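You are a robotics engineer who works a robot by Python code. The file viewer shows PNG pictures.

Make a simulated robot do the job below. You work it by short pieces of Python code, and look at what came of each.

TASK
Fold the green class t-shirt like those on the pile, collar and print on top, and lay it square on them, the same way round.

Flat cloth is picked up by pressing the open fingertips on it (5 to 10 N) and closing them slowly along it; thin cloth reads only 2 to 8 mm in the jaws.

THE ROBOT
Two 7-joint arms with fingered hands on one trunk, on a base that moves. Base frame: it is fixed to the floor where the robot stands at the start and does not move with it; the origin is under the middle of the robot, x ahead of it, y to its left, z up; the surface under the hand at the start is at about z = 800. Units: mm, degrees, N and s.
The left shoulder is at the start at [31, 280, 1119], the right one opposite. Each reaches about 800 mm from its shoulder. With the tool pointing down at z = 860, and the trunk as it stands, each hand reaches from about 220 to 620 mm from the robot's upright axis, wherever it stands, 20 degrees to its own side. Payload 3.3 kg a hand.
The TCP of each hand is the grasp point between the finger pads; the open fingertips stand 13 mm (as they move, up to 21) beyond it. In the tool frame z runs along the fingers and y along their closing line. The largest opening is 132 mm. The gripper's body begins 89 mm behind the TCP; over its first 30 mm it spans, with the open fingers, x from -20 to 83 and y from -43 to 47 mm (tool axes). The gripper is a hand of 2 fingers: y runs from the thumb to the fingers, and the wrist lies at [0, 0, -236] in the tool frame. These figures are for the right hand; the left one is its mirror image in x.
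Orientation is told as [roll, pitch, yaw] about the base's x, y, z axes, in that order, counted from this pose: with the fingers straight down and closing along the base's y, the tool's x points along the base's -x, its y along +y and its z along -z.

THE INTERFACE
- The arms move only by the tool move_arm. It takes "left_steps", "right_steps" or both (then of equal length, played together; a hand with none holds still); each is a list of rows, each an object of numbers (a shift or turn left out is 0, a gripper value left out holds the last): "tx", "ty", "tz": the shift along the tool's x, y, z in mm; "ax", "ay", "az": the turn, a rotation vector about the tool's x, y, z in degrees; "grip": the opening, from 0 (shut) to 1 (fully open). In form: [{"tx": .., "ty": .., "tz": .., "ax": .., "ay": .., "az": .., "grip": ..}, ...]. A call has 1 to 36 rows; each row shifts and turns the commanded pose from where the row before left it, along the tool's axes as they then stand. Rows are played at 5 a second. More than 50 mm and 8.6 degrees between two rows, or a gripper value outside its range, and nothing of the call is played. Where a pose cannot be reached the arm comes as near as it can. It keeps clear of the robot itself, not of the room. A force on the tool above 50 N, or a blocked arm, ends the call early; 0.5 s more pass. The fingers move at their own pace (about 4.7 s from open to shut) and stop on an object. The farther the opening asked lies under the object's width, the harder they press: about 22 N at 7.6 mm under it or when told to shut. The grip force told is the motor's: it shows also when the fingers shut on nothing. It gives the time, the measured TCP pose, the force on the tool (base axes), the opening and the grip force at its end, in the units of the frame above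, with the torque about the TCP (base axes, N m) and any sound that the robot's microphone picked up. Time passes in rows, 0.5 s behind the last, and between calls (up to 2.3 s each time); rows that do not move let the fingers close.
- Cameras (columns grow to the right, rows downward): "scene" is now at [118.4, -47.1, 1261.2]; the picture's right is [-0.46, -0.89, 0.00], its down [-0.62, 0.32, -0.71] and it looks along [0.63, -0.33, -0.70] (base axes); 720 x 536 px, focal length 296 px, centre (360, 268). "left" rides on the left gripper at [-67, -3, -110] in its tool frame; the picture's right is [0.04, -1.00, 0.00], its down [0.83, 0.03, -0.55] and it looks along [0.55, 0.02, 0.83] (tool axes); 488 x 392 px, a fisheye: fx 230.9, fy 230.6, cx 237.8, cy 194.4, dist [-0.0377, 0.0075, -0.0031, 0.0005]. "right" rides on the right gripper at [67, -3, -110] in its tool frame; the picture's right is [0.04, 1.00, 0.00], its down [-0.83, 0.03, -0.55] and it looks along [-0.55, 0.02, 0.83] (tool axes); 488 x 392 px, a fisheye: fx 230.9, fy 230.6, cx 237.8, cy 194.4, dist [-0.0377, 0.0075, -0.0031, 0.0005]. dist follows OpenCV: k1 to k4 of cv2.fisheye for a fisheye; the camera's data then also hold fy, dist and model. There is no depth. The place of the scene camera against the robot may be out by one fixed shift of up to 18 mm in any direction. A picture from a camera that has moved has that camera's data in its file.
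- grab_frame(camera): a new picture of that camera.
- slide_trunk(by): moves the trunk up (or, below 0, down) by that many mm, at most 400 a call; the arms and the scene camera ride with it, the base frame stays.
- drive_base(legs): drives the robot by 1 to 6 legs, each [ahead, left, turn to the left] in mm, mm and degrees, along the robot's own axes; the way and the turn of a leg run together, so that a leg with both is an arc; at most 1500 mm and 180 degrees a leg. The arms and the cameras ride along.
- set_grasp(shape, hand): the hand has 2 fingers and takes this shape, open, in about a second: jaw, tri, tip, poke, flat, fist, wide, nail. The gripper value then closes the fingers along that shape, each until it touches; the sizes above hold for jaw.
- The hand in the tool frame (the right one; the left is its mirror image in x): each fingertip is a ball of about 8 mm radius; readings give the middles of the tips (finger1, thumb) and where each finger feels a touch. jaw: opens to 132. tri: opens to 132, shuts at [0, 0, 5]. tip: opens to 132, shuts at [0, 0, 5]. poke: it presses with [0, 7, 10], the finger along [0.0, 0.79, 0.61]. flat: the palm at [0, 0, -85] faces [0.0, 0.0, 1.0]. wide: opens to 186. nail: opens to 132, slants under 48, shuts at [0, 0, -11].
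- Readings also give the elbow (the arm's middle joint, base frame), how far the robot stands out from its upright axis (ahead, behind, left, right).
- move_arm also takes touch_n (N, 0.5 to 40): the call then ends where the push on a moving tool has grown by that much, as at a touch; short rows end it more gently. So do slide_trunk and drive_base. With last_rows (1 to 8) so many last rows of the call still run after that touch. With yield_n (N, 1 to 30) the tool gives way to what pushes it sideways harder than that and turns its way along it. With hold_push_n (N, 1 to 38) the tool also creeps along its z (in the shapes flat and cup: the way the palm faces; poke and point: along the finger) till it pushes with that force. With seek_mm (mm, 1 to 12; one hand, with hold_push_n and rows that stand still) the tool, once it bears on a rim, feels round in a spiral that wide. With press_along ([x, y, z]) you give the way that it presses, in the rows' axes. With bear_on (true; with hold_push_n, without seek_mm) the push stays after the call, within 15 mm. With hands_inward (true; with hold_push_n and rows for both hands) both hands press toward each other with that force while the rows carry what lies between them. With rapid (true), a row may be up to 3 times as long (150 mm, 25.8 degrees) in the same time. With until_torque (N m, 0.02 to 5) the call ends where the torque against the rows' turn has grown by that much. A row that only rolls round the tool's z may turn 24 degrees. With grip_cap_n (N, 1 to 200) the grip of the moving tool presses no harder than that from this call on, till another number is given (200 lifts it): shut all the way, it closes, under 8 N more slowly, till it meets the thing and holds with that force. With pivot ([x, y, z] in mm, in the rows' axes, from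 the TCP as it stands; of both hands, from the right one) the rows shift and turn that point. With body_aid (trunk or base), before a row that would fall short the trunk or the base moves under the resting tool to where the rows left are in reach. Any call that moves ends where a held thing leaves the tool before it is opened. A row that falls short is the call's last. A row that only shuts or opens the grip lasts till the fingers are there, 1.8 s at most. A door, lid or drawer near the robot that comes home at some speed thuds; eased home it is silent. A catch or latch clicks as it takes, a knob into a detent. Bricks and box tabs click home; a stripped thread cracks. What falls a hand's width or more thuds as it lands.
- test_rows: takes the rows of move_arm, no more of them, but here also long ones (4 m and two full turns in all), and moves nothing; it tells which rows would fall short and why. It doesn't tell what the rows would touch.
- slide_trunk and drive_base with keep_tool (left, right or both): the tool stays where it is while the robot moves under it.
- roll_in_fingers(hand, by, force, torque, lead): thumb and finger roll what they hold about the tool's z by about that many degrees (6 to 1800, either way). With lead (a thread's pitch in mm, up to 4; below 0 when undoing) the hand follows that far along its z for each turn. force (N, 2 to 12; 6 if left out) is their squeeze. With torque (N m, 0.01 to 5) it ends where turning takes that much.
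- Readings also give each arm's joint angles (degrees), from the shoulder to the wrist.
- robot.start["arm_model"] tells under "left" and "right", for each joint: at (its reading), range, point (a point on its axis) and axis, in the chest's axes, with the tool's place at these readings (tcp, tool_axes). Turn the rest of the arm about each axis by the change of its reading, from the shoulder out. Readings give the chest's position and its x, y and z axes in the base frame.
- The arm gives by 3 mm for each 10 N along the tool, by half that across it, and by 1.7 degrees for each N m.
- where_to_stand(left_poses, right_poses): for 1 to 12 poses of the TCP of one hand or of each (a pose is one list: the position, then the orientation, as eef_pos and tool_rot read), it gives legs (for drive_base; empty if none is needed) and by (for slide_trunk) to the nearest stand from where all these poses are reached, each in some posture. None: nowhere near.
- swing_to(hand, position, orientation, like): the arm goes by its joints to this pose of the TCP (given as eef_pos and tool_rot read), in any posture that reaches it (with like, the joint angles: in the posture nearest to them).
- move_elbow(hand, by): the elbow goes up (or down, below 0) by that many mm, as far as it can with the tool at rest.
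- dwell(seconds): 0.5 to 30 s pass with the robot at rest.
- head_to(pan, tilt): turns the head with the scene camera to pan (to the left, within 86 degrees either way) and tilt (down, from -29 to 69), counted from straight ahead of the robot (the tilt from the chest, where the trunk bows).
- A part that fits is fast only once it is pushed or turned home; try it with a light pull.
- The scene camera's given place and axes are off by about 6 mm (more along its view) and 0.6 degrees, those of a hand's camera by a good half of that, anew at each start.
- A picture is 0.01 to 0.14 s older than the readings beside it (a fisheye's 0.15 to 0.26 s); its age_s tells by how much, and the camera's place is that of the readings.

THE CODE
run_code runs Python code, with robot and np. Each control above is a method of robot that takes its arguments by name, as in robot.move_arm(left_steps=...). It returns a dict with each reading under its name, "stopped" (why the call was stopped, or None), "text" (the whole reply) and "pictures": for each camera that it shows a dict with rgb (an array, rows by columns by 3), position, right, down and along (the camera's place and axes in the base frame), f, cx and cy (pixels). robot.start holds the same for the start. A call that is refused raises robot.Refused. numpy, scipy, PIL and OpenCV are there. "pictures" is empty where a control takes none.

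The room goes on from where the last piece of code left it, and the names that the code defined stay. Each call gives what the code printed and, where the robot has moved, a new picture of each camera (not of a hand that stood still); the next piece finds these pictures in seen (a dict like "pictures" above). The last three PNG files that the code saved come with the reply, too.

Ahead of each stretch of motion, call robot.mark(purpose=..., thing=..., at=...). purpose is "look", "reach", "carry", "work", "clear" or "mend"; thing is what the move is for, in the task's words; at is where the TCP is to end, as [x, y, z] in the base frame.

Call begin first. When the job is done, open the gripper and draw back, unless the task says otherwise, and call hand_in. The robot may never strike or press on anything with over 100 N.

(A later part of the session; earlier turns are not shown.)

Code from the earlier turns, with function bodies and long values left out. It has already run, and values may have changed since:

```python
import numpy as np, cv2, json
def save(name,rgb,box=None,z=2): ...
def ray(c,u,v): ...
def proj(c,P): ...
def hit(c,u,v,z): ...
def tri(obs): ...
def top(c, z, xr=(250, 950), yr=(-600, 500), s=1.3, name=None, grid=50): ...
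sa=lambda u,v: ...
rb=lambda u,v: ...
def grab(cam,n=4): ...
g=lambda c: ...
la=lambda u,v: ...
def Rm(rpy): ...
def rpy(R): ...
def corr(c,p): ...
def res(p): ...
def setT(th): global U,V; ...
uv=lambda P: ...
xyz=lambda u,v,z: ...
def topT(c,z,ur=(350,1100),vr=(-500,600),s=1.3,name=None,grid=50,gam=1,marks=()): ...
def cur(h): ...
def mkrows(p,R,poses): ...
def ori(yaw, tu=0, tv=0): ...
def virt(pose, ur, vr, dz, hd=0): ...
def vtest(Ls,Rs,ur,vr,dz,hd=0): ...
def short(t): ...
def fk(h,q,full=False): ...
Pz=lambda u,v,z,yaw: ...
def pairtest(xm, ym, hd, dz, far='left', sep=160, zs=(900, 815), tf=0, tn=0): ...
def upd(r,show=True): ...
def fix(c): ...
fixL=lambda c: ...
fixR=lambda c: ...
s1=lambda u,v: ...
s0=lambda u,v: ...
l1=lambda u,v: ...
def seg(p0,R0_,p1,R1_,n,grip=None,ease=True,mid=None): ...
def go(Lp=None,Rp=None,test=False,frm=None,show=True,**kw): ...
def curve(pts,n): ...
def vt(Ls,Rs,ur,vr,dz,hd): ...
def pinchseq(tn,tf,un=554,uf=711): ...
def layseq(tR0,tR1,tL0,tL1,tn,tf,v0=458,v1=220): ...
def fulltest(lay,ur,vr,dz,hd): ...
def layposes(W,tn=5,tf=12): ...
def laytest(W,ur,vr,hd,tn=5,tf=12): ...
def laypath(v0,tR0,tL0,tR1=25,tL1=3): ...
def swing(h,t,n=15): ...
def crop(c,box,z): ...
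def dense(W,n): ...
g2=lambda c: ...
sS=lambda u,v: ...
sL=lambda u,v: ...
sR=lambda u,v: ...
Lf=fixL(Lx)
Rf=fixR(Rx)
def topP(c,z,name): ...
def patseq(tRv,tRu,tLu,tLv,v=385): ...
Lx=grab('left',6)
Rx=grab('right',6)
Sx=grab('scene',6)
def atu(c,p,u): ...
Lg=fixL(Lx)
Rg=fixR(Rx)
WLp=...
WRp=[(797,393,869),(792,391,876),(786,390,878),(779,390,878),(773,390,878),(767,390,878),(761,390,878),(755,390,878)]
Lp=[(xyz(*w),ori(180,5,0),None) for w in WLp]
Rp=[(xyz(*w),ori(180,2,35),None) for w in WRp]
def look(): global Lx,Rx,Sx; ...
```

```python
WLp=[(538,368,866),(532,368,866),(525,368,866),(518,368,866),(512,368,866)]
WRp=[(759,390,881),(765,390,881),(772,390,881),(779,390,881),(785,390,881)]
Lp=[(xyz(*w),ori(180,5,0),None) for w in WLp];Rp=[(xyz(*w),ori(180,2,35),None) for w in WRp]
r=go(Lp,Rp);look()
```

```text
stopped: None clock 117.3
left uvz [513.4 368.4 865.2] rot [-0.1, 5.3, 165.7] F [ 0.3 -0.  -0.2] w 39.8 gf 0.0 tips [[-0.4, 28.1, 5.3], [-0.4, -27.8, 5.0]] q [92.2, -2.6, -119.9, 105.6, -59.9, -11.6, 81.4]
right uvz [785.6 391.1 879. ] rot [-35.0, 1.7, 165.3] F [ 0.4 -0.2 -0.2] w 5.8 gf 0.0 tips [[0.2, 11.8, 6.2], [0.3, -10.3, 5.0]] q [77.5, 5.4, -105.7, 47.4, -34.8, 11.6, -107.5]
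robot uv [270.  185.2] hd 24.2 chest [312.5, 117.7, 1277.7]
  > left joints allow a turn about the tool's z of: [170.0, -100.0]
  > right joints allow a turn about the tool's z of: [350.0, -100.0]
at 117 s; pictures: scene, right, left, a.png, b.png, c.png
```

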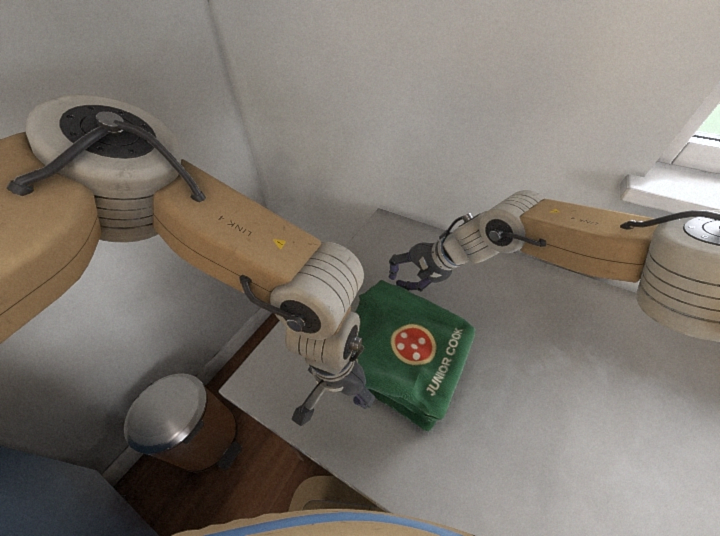

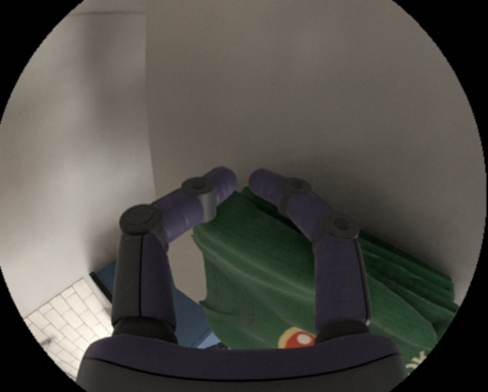

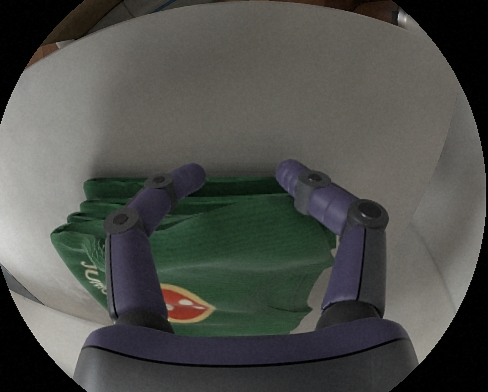

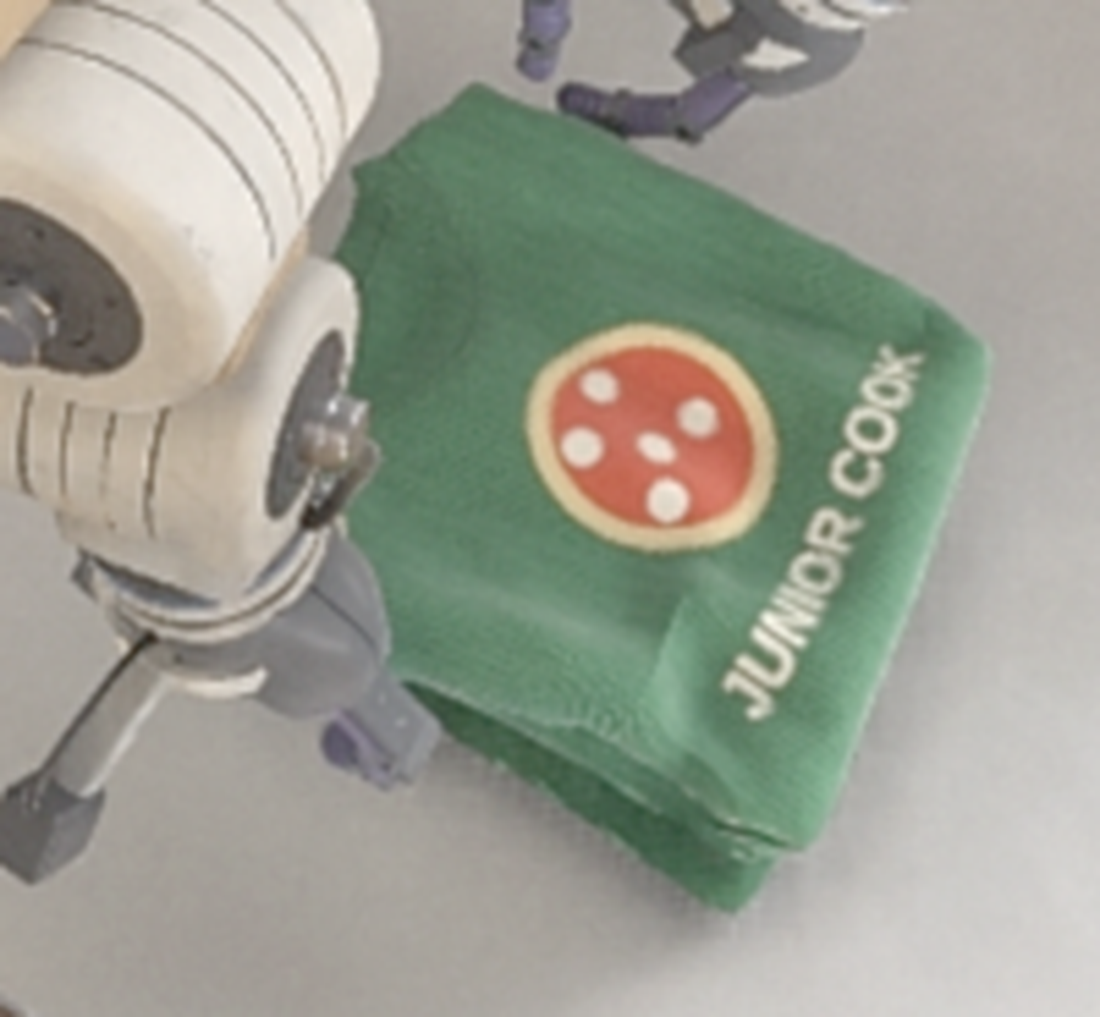

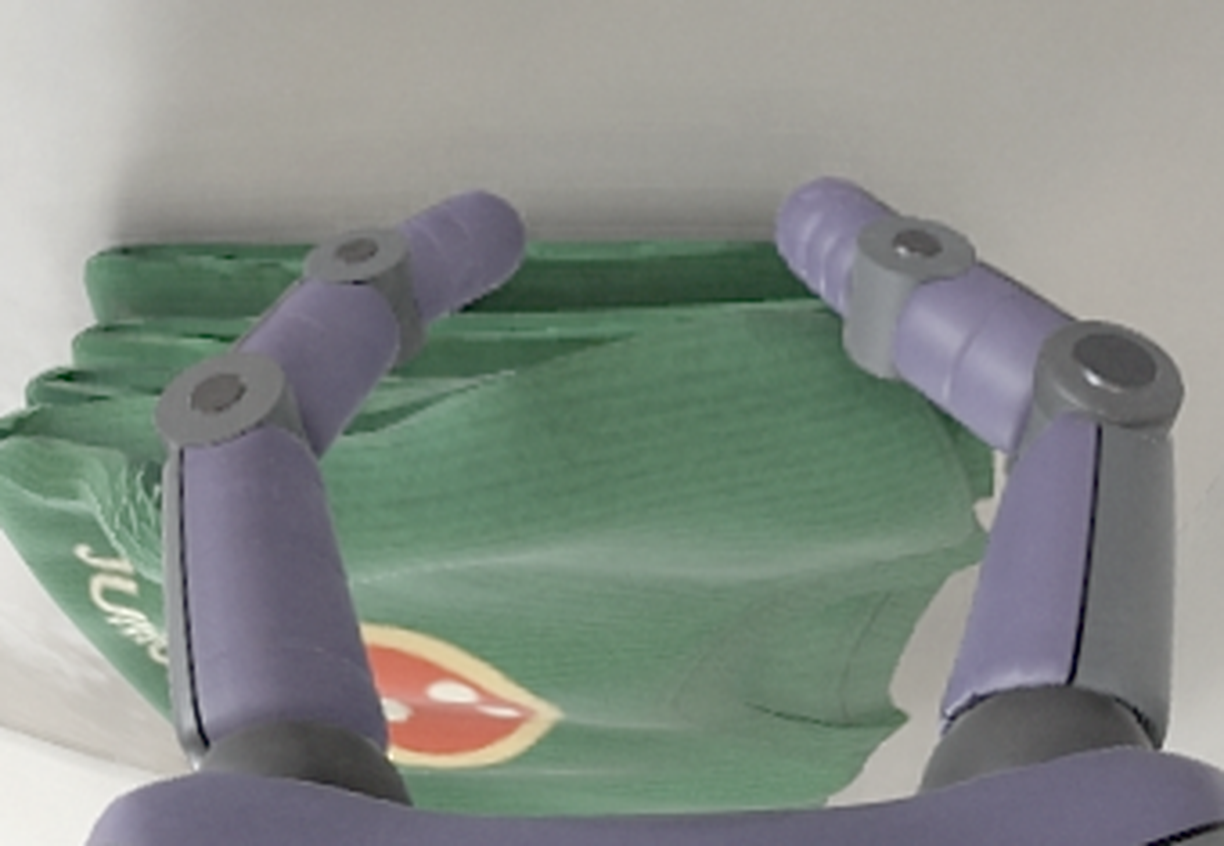

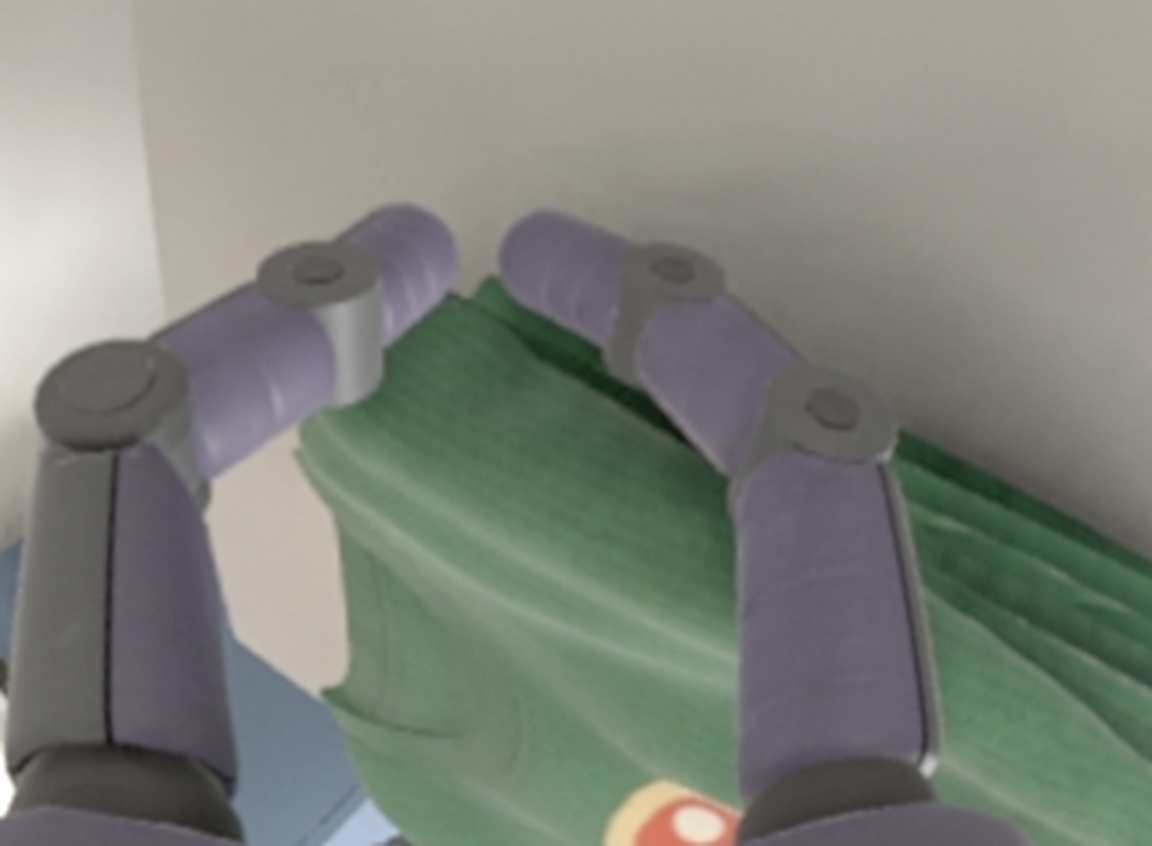

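```python
Lg=fixL(Lx);Rg=fixR(Rx);Sg=fix(Sx)
for z in(855,862):print('near',z,[uv(hit(Lg,60+a/3.6,110+b/3.6,z)).round(0).tolist() for a,b in[(740,303),(640,335),(520,372)]])
for z in(866,874):print('far',z,[uv(hit(Rg,110+a/3.6,110+b/3.6,z)).round(0).tolist() for a,b in[(440,310),(530,352),(680,445)]],[uv(hit(Sg,295+a/5.5,265+b/5.5,z)).round(0).tolist() for a,b in[(480,83),(560,118),(700,180)]])
topP(Sg,872,'a.png')
```

```text
near 855 [[532.0, 384.0, 855.0], [539.0, 366.0, 855.0], [547.0, 343.0, 855.0]]
near 862 [[527.0, 383.0, 862.0], [533.0, 367.0, 862.0], [541.0, 345.0, 862.0]]
far 866 [[764.0, 406.0, 866.0], [764.0, 386.0, 866.0], [758.0, 356.0, 866.0]] [[777.0, 422.0, 866.0], [777.0, 385.0, 866.0], [776.0, 322.0, 866.0]]
far 874 [[771.0, 400.0, 874.0], [770.0, 382.0, 874.0], [764.0, 354.0, 874.0]] [[771.0, 420.0, 874.0], [771.0, 383.0, 874.0], [769.0, 320.0, 874.0]]
at 117 s; pictures: a.png
```

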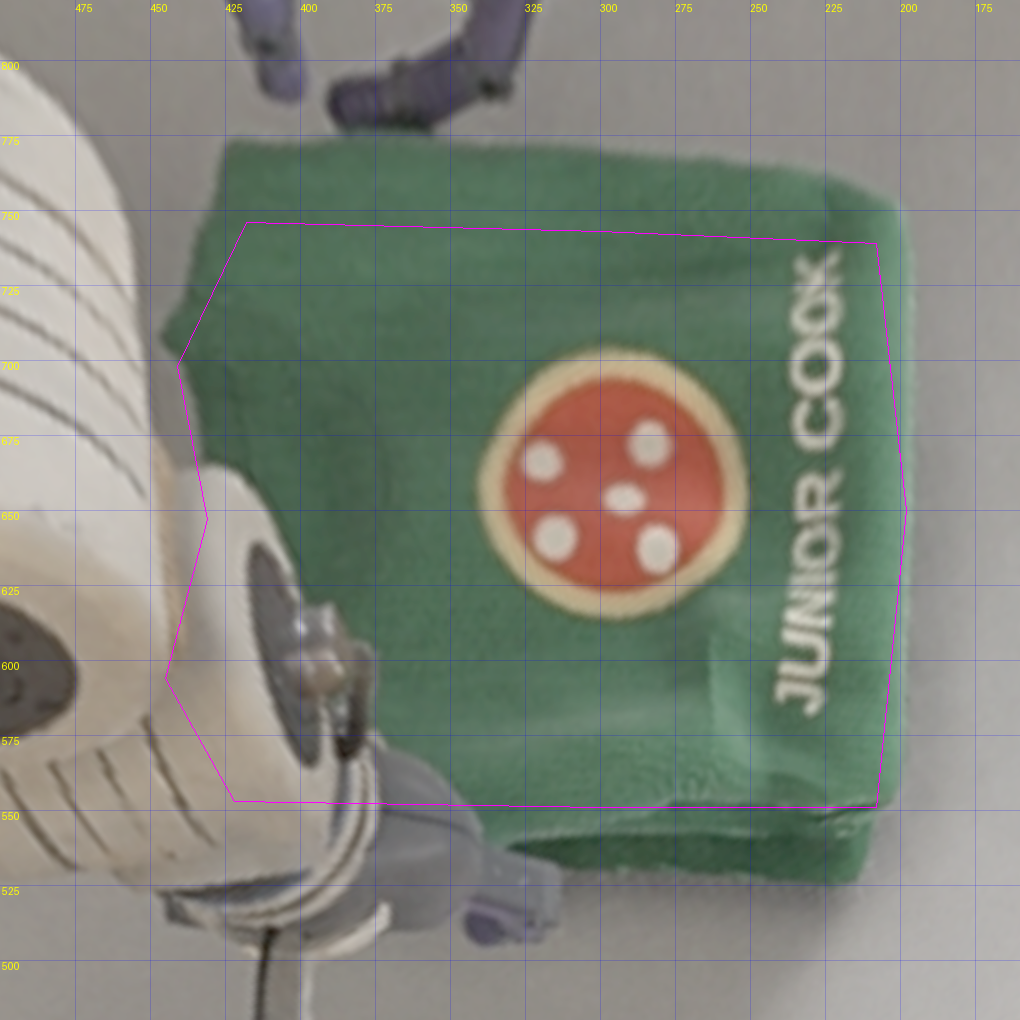

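```python
WLp=[(520,370,864),(527,370,864),(533,370,866),(539,370,870),(545,370,874),(551,370,877),(557,370,878),(563,370,878),(568,370,878)]
WRp=[(778,390,880),(771,390,881),(765,390,883),(759,390,885),(753,390,887),(747,390,888),(741,390,888),(735,390,888),(729,390,888)]
Lp=[(xyz(*w),ori(180,5,0),None) for w in WLp];Rp=[(xyz(*w),ori(180,2,35),None) for w in WRp]
if 'every row' in go(Lp,Rp,test=True):
    robot.mark(purpose='mend',thing='green class t-shirt',at=xyz(568,370,878).round().tolist())
    r=go(Lp,Rp,touch_n=8);look()
```

```text
every row is in reach
stopped: None clock 120.2
left uvz [568.3 370.1 879. ] rot [0.1, 4.8, 166.2] F [-0.1  0.1 -0.1] w 40.7 gf 0.0 tips [[-0.4, 28.1, 5.3], [-0.4, -29.4, 5.1]] q [94.5, -5.3, -119.6, 91.7, -58.3, -1.7, 72.6]
right uvz [728.1 389.4 887.7] rot [-35.1, 1.8, 165.3] F [ 0.8 -0.2  0.4] w 4.9 gf 0.1 tips [[-0.2, 10.2, 5.3], [0.3, -10.3, 5.0]] q [77.5, 11.8, -102.6, 69.8, -36.2, -3.4, -100.4]
robot uv [270.  185.2] hd 24.2 chest [312.4, 117.4, 1278.3]
  > left joints allow a turn about the tool's z of: [130.0, -110.0]
  > right joints allow a turn about the tool's z of: [320.0, -100.0]
at 120 s; pictures: scene, right, left, a.png, b.png, c.png
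```

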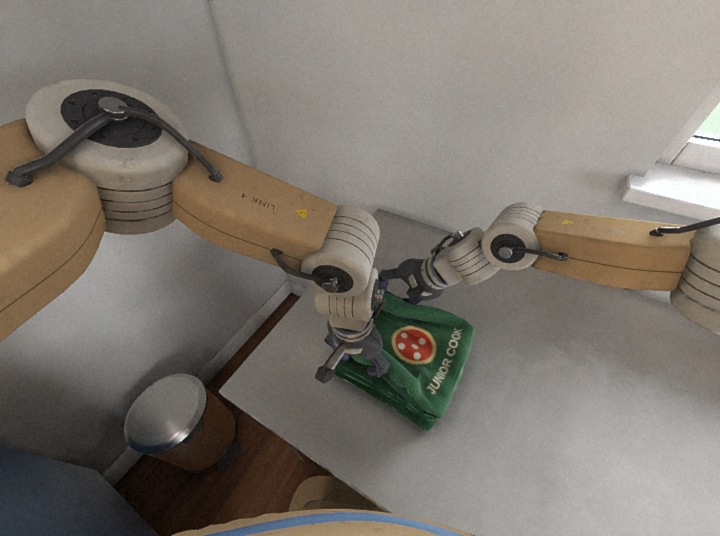

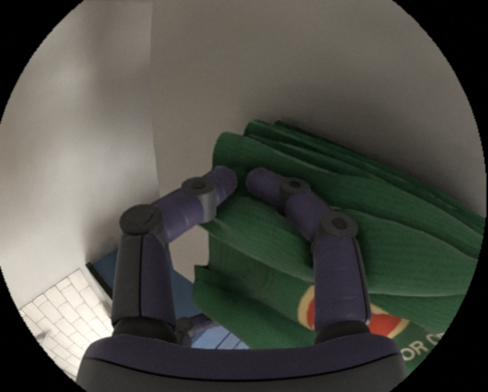

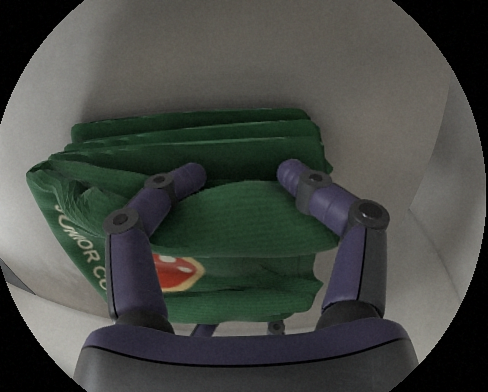

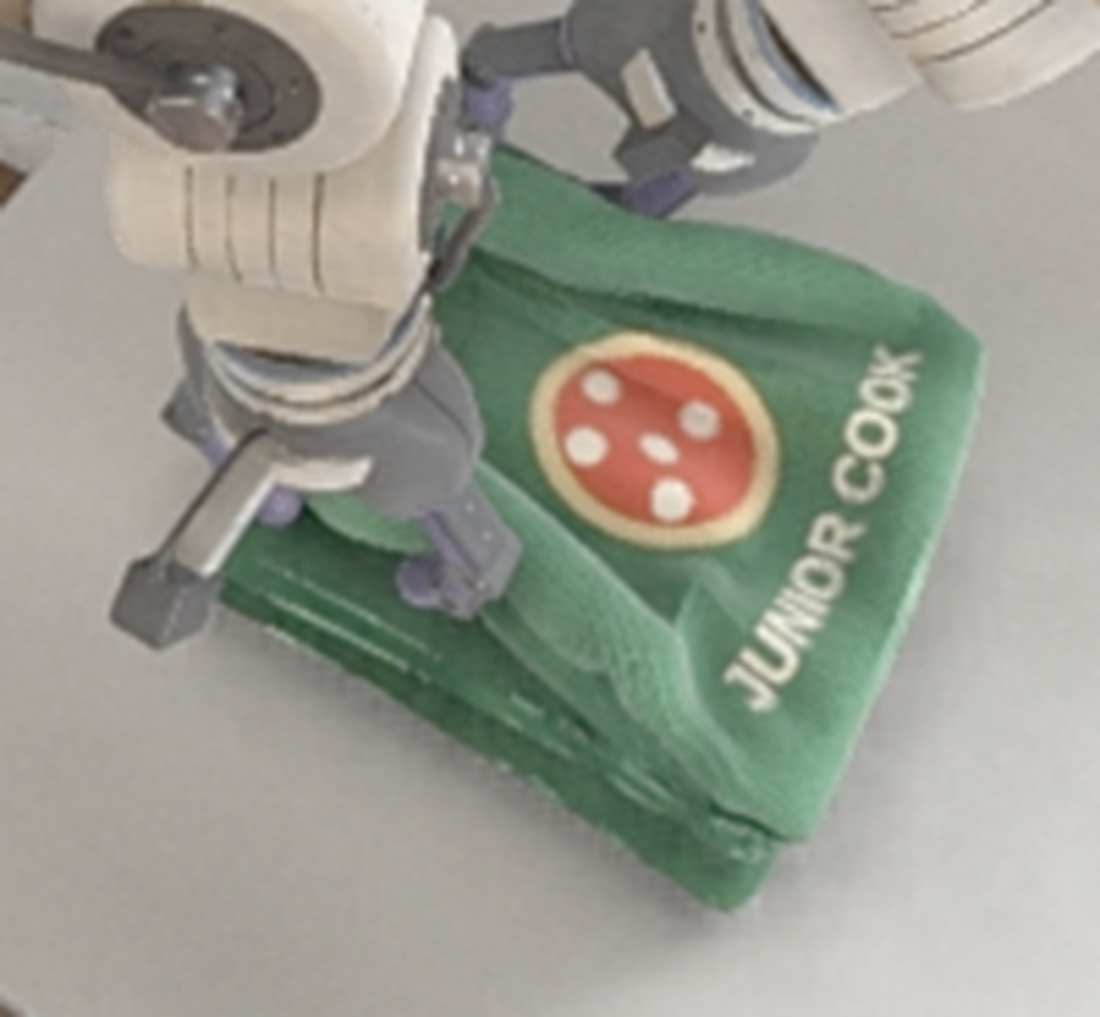

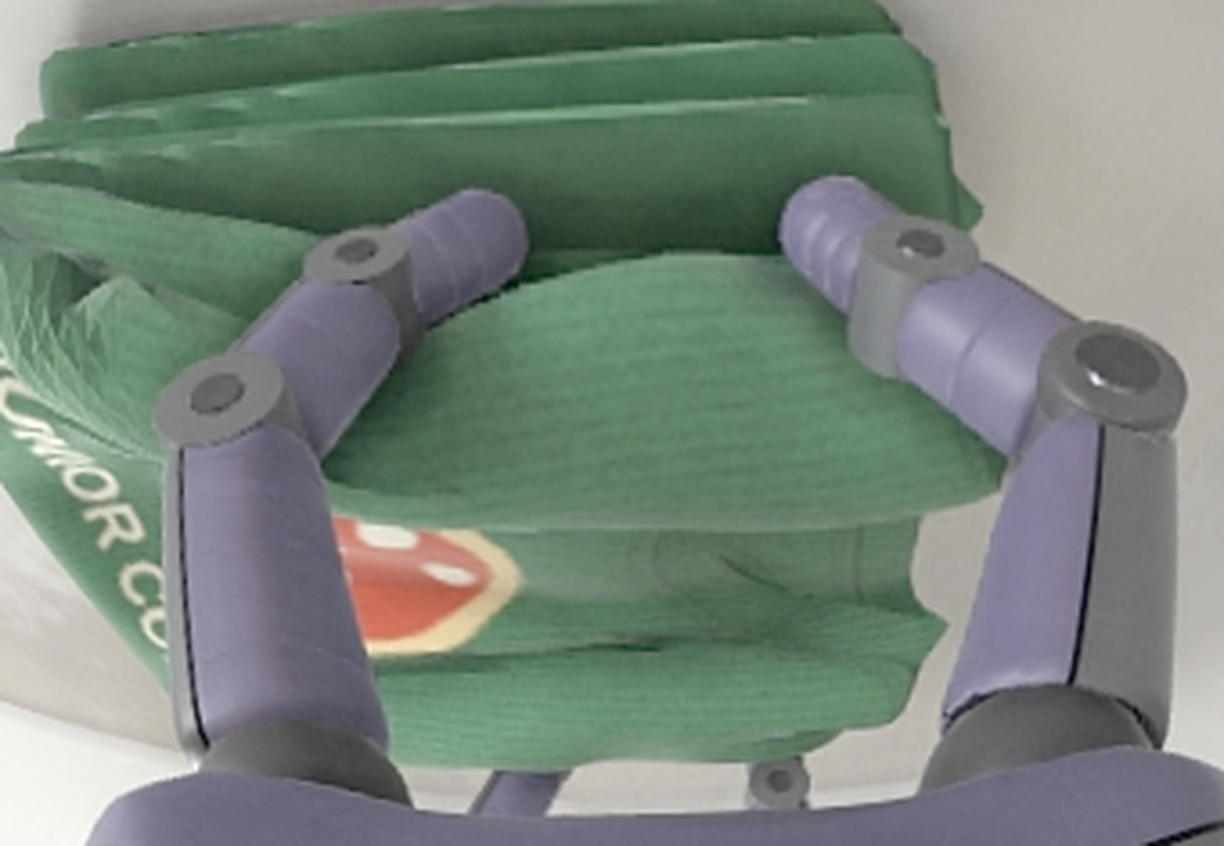

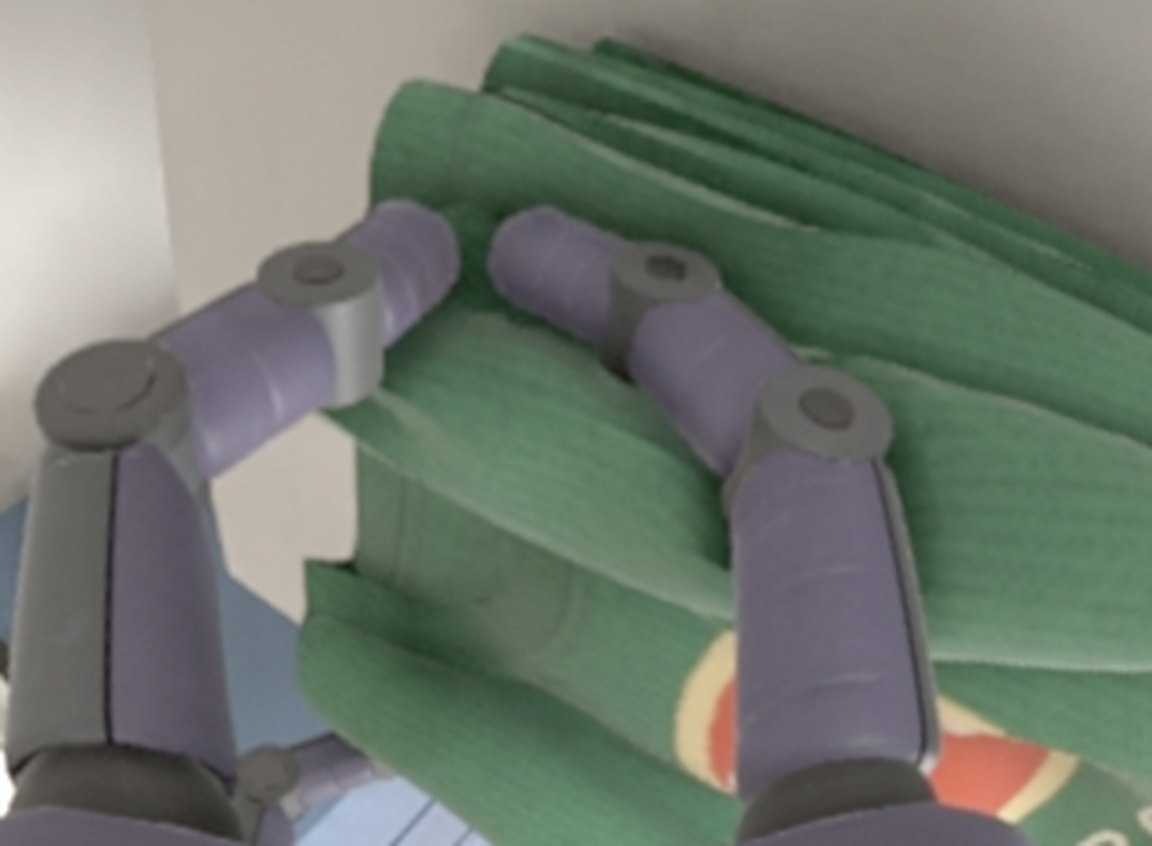

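```python
WLp=[(562,370,879),(554,370,879),(545,370,879),(535,370,879),(524,370,879),(514,370,879)]
WRp=[(735,390,889),(743,390,889),(752,390,889),(762,390,889),(773,390,889),(783,390,889)]
Lp=[(xyz(*w),ori(180,5,0),None) for w in WLp];Rp=[(xyz(*w),ori(180,2,35),None) for w in WRp]
r=go(Lp,Rp);look()
```

```text
stopped: None clock 122.0
left uvz [513.7 370.7 878.4] rot [-0.1, 5.3, 165.6] F [ 0.3 -0.1 -0.1] w 40.7 gf 0.0 tips [[-0.4, 28.1, 5.3], [-0.4, -29.4, 5.1]] q [94.1, -1.8, -118.7, 107.3, -60.7, -10.3, 82.2]
right uvz [783.6 390.8 889.5] rot [-35.1, 1.7, 165.3] F [0.5 0.  0.1] w 5.8 gf 0.0 tips [[0.0, 10.9, 5.1], [0.3, -10.3, 5.0]] q [78.6, 6.7, -104.7, 50.4, -36.0, 10.3, -106.7]
robot uv [270.  185.2] hd 24.2 chest [312.4, 117.8, 1278.3]
  > left joints allow a turn about the tool's z of: [180.0, -90.0]
  > right joints allow a turn about the tool's z of: [350.0, -100.0]
at 122 s; pictures: scene, right, left, a.png, b.png, c.png
```

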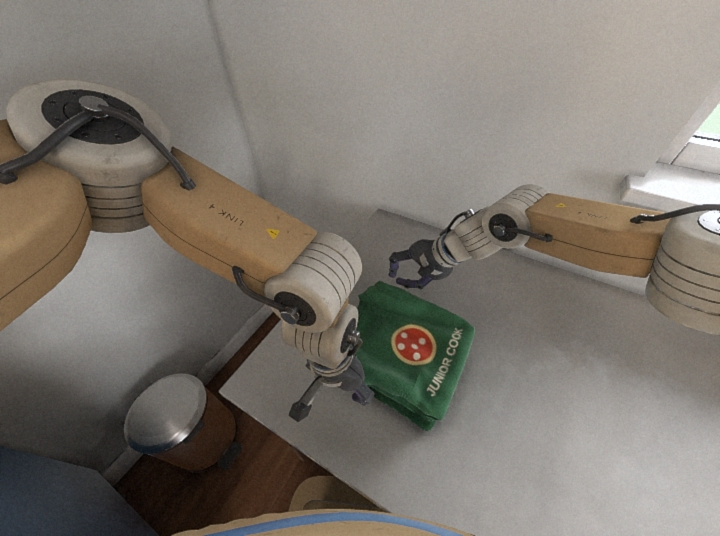

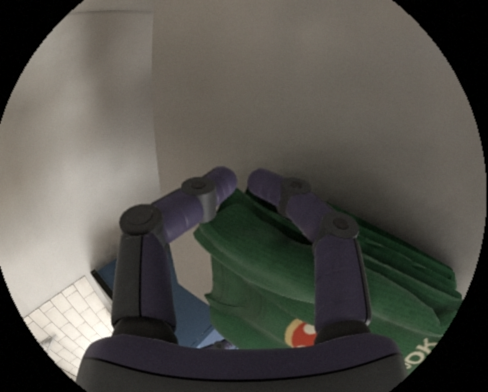

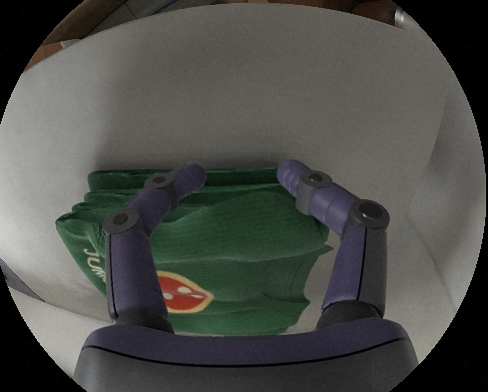

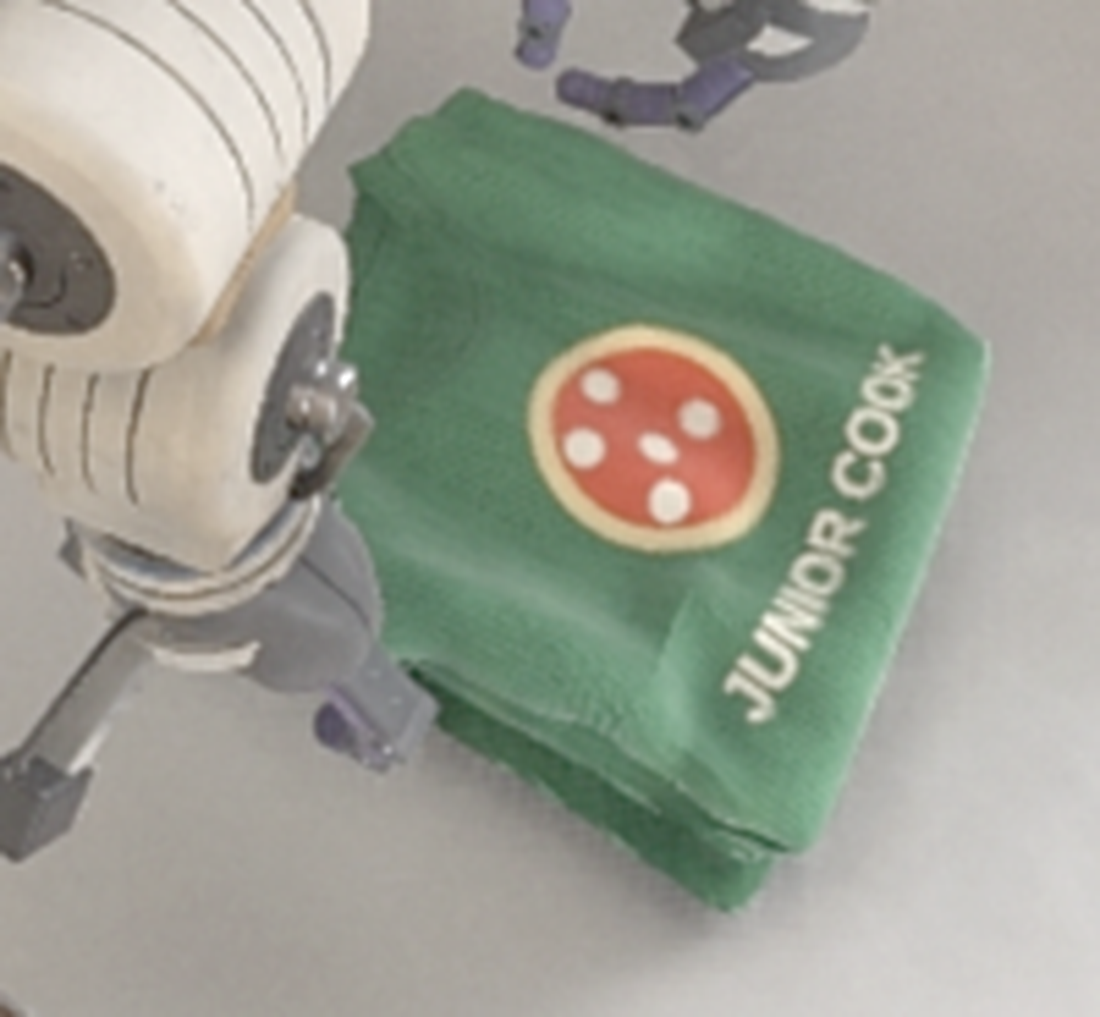

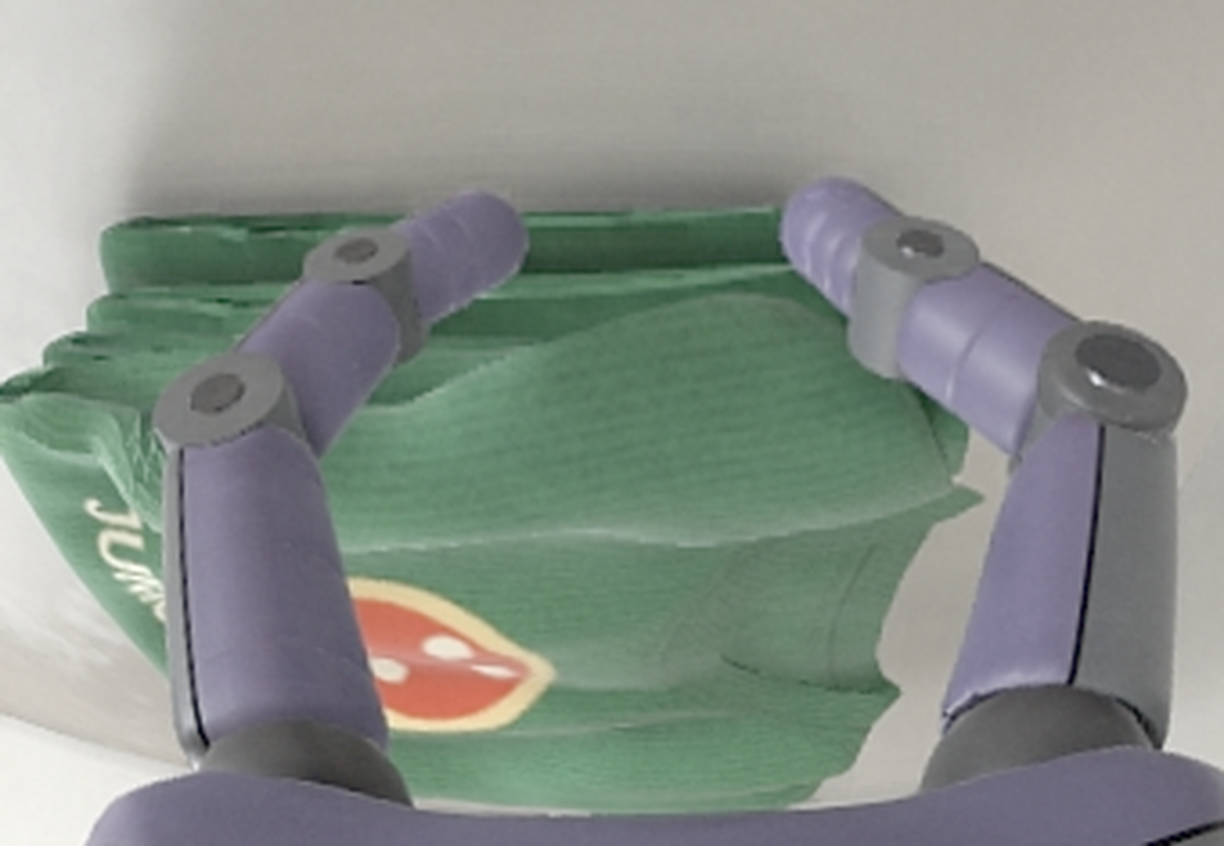

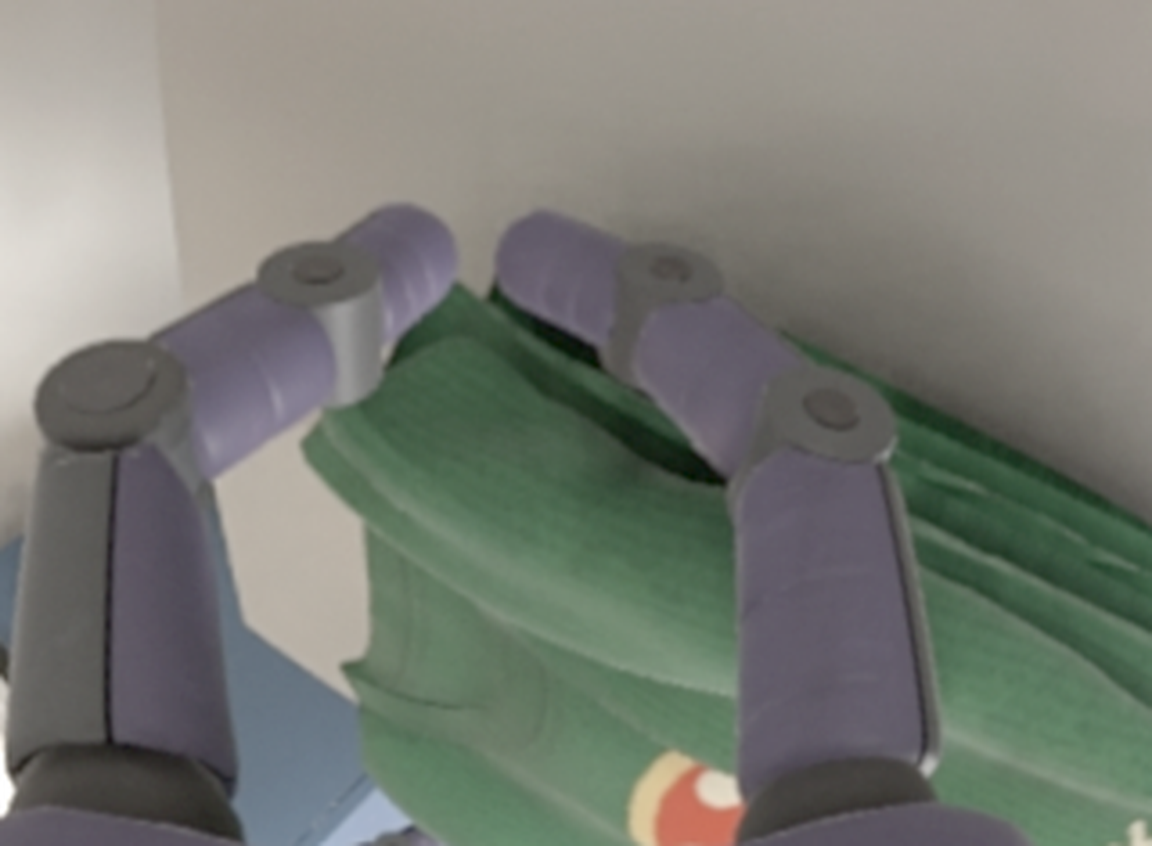

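```python
Lg2=fixL(Lx);Rg2=fixR(Rx);Sg2=fix(Sx)
for z in(860,867):print('near',z,[uv(hit(Lg2,60+a/3.6,110+b/3.6,z)).round(0).tolist() for a,b in[(750,293),(640,310),(520,350),(420,398),(800,275),(965,430)]])
for z in(862,872,880):print('far',z,[uv(hit(Rg2,110+a/3.6,110+b/3.6,z)).round(0).tolist() for a,b in[(458,283),(465,335),(560,400),(700,482)]],[uv(hit(Sg2,295+a/5.5,265+b/5.5,z)).round(0).tolist() for a,b in[(465,88),(420,118),(560,118),(700,175)]])
sS=lambda a,b:(Sg2,295+a/5.5-.4,265+b/5.5-.4);sL=lambda a,b:(Lg2,60+a/3.6-.36,110+b/3.6-.36);sR=lambda a,b:(Rg2,110+a/3.6-.36,110+b/3.6-.36)
for nm,obs in[('collar far',[sS(349,167),sL(900,690),sR(302,445)]),('collar near',[sL(985,497),sR(340,665)]),('dot',[sS(583,447),sL(449,648)]),('dot2',[sS(699,419),sR(718,790)]),('hem far',[sS(465,88),sR(458,283)])]:
    P,e=tri(obs);print(nm,uv(P).round(1),np.round(e,1))
topP(Sg2,878,'a.png');topP(Lg2,864,'b.png');topP(Rg2,872,'c.png')
```

```text
near 860 [[537.0, 389.0, 860.0], [540.0, 368.0, 860.0], [549.0, 344.0, 860.0], [562.0, 320.0, 860.0], [533.0, 399.0, 860.0], [580.0, 442.0, 860.0]]
near 867 [[531.0, 388.0, 867.0], [534.0, 369.0, 867.0], [543.0, 346.0, 867.0], [555.0, 323.0, 867.0], [528.0, 397.0, 867.0], [572.0, 438.0, 867.0]]
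far 862 [[760.0, 412.0, 862.0], [748.0, 409.0, 862.0], [742.0, 385.0, 862.0], [737.0, 353.0, 862.0]] [[775.0, 428.0, 862.0], [751.0, 437.0, 862.0], [780.0, 386.0, 862.0], [781.0, 323.0, 862.0]]
far 872 [[767.0, 405.0, 872.0], [756.0, 403.0, 872.0], [751.0, 381.0, 872.0], [746.0, 351.0, 872.0]] [[767.0, 425.0, 872.0], [744.0, 434.0, 872.0], [773.0, 383.0, 872.0], [774.0, 322.0, 872.0]]
far 880 [[772.0, 400.0, 880.0], [762.0, 397.0, 880.0], [757.0, 377.0, 880.0], [753.0, 349.0, 880.0]] [[761.0, 422.0, 880.0], [738.0, 431.0, 880.0], [766.0, 381.0, 880.0], [767.0, 321.0, 880.0]]
collar far [704.5 448.4 873.2] [2.3 2.7 1.7]
collar near [594.5 448.3 869.3] [0. 0.]
dot [635.9 313.  881.9] [0.4 0.4]
dot2 [666.4 300.6 879.5] [18.3 18.3]
hem far [764.5 417.3 870.2] [9.4 9.4]
at 122 s; pictures: a.png, b.png, c.png
```

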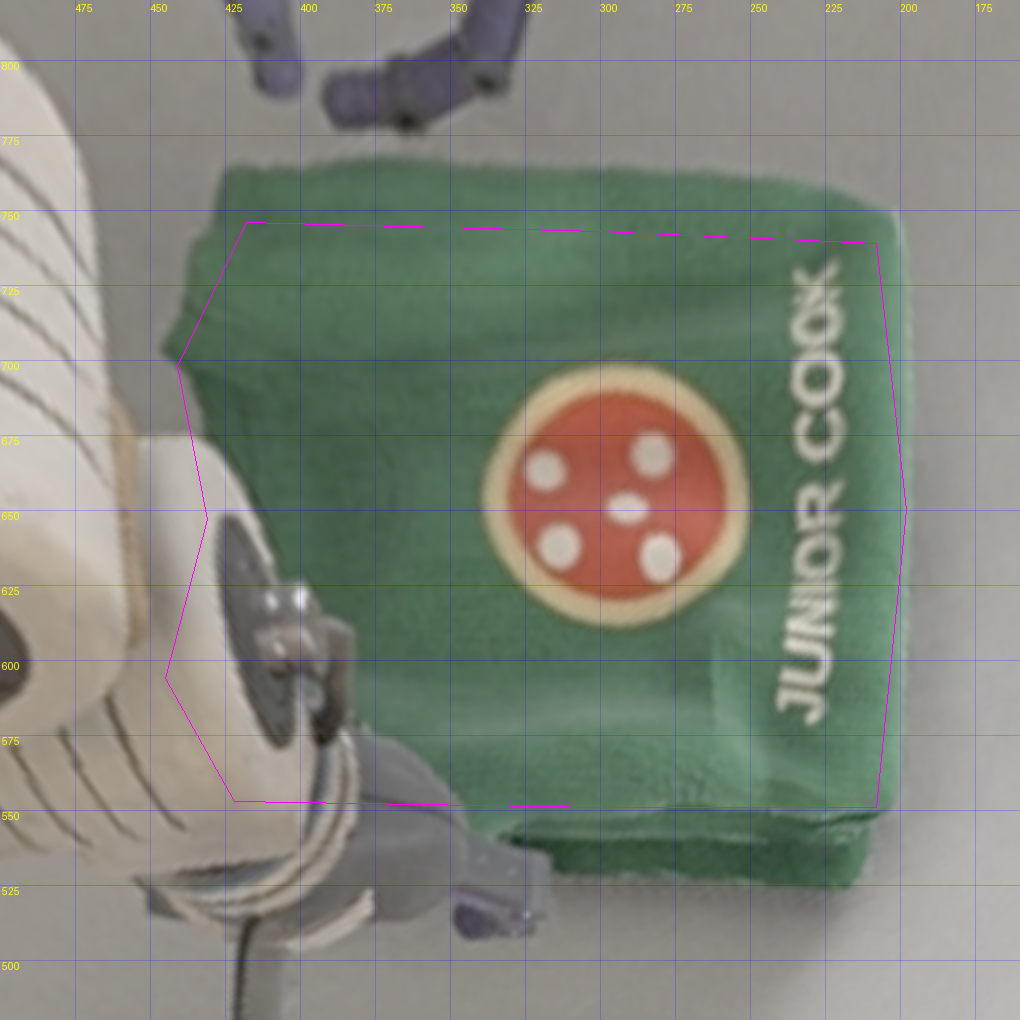

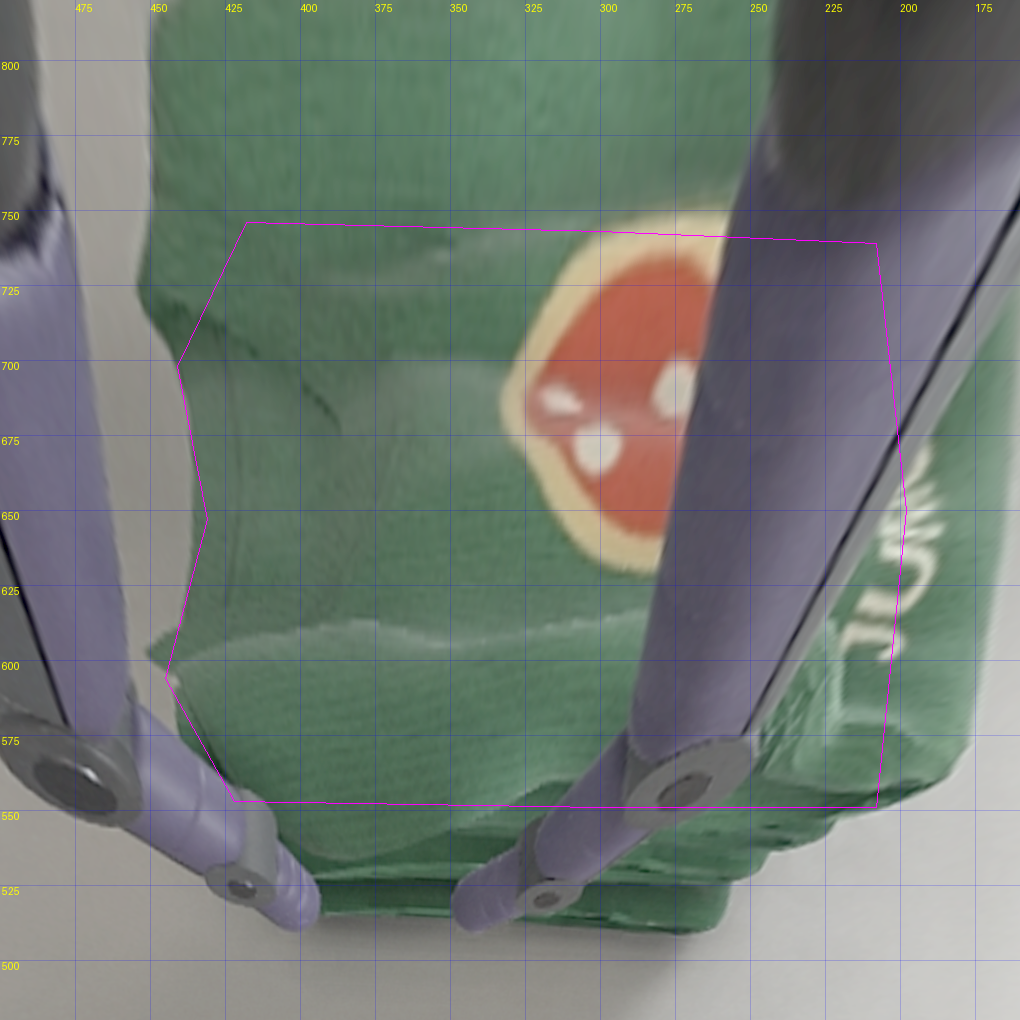

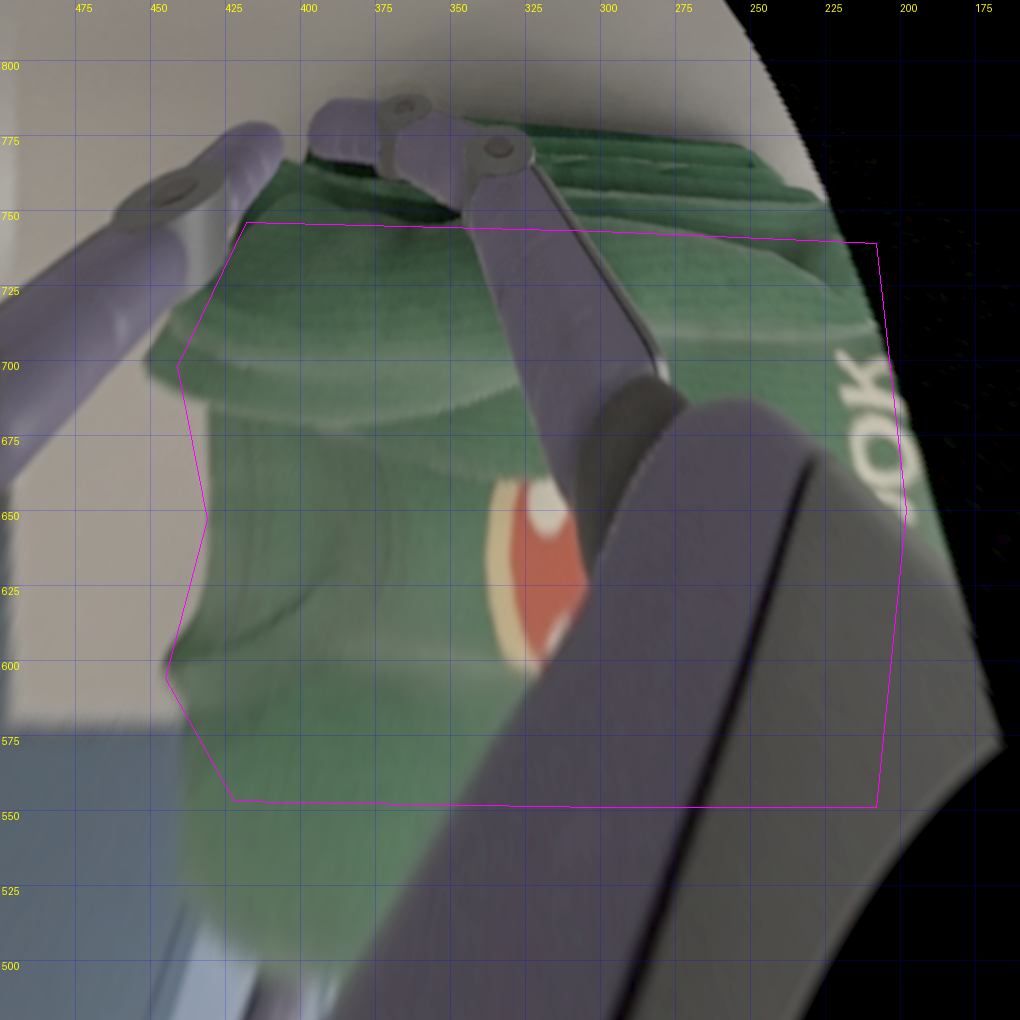

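```python
WLp=[(514,375,869),(519,379,863),(526,380,862),(533,380,863),(538,380,867),(543,380,872),(549,380,875),(555,380,876),(561,380,876),(567,380,876)]
WRp=[(783,397,878),(779,404,870),(772,406,869),(765,406,870),(760,406,874),(756,406,879),(751,405,883),(745,404,885),(738,403,886),(732,402,886)]
Lp=[(xyz(*w),ori(180,5,0),None) for w in WLp];Rp=[(xyz(*w),ori(180,2,35),None) for w in WRp]
if 'every row' in go(Lp,Rp,test=True):
    robot.mark(purpose='mend',thing='green class t-shirt',at=xyz(567,380,876).round().tolist())
    r=go(Lp,Rp,touch_n=8);look()
```

```text
every row is in reach
stopped: None clock 125.8
left uvz [566.9 379.7 875.9] rot [0.2, 4.6, 166.1] F [-0.5 -0.1  0.7] w 40.3 gf 0.1 tips [[-0.4, 28.1, 5.3], [-0.4, -29.4, 5.1]] q [93.4, -3.4, -118.9, 91.9, -59.1, -2.6, 70.8]
right uvz [731.7 401.1 885.6] rot [-34.8, 2.2, 165.4] F [ 0.6 -0.   0.3] w 5.8 gf 0.1 tips [[0.0, 10.9, 5.1], [0.3, -10.3, 5.0]] q [77.4, 8.8, -102.9, 65.3, -36.2, -2.0, -101.2]
robot uv [270.  185.2] hd 24.2 chest [312.4, 117.8, 1278.3]
  > left_touch: [[-5.3, 26.6, 15.1], -]
  > left joints allow a turn about the tool's z of: [140.0, -110.0]
  > right joints allow a turn about the tool's z of: [300.0, -100.0]
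at 126 s; pictures: scene, right, left, a.png, b.png, c.png
```

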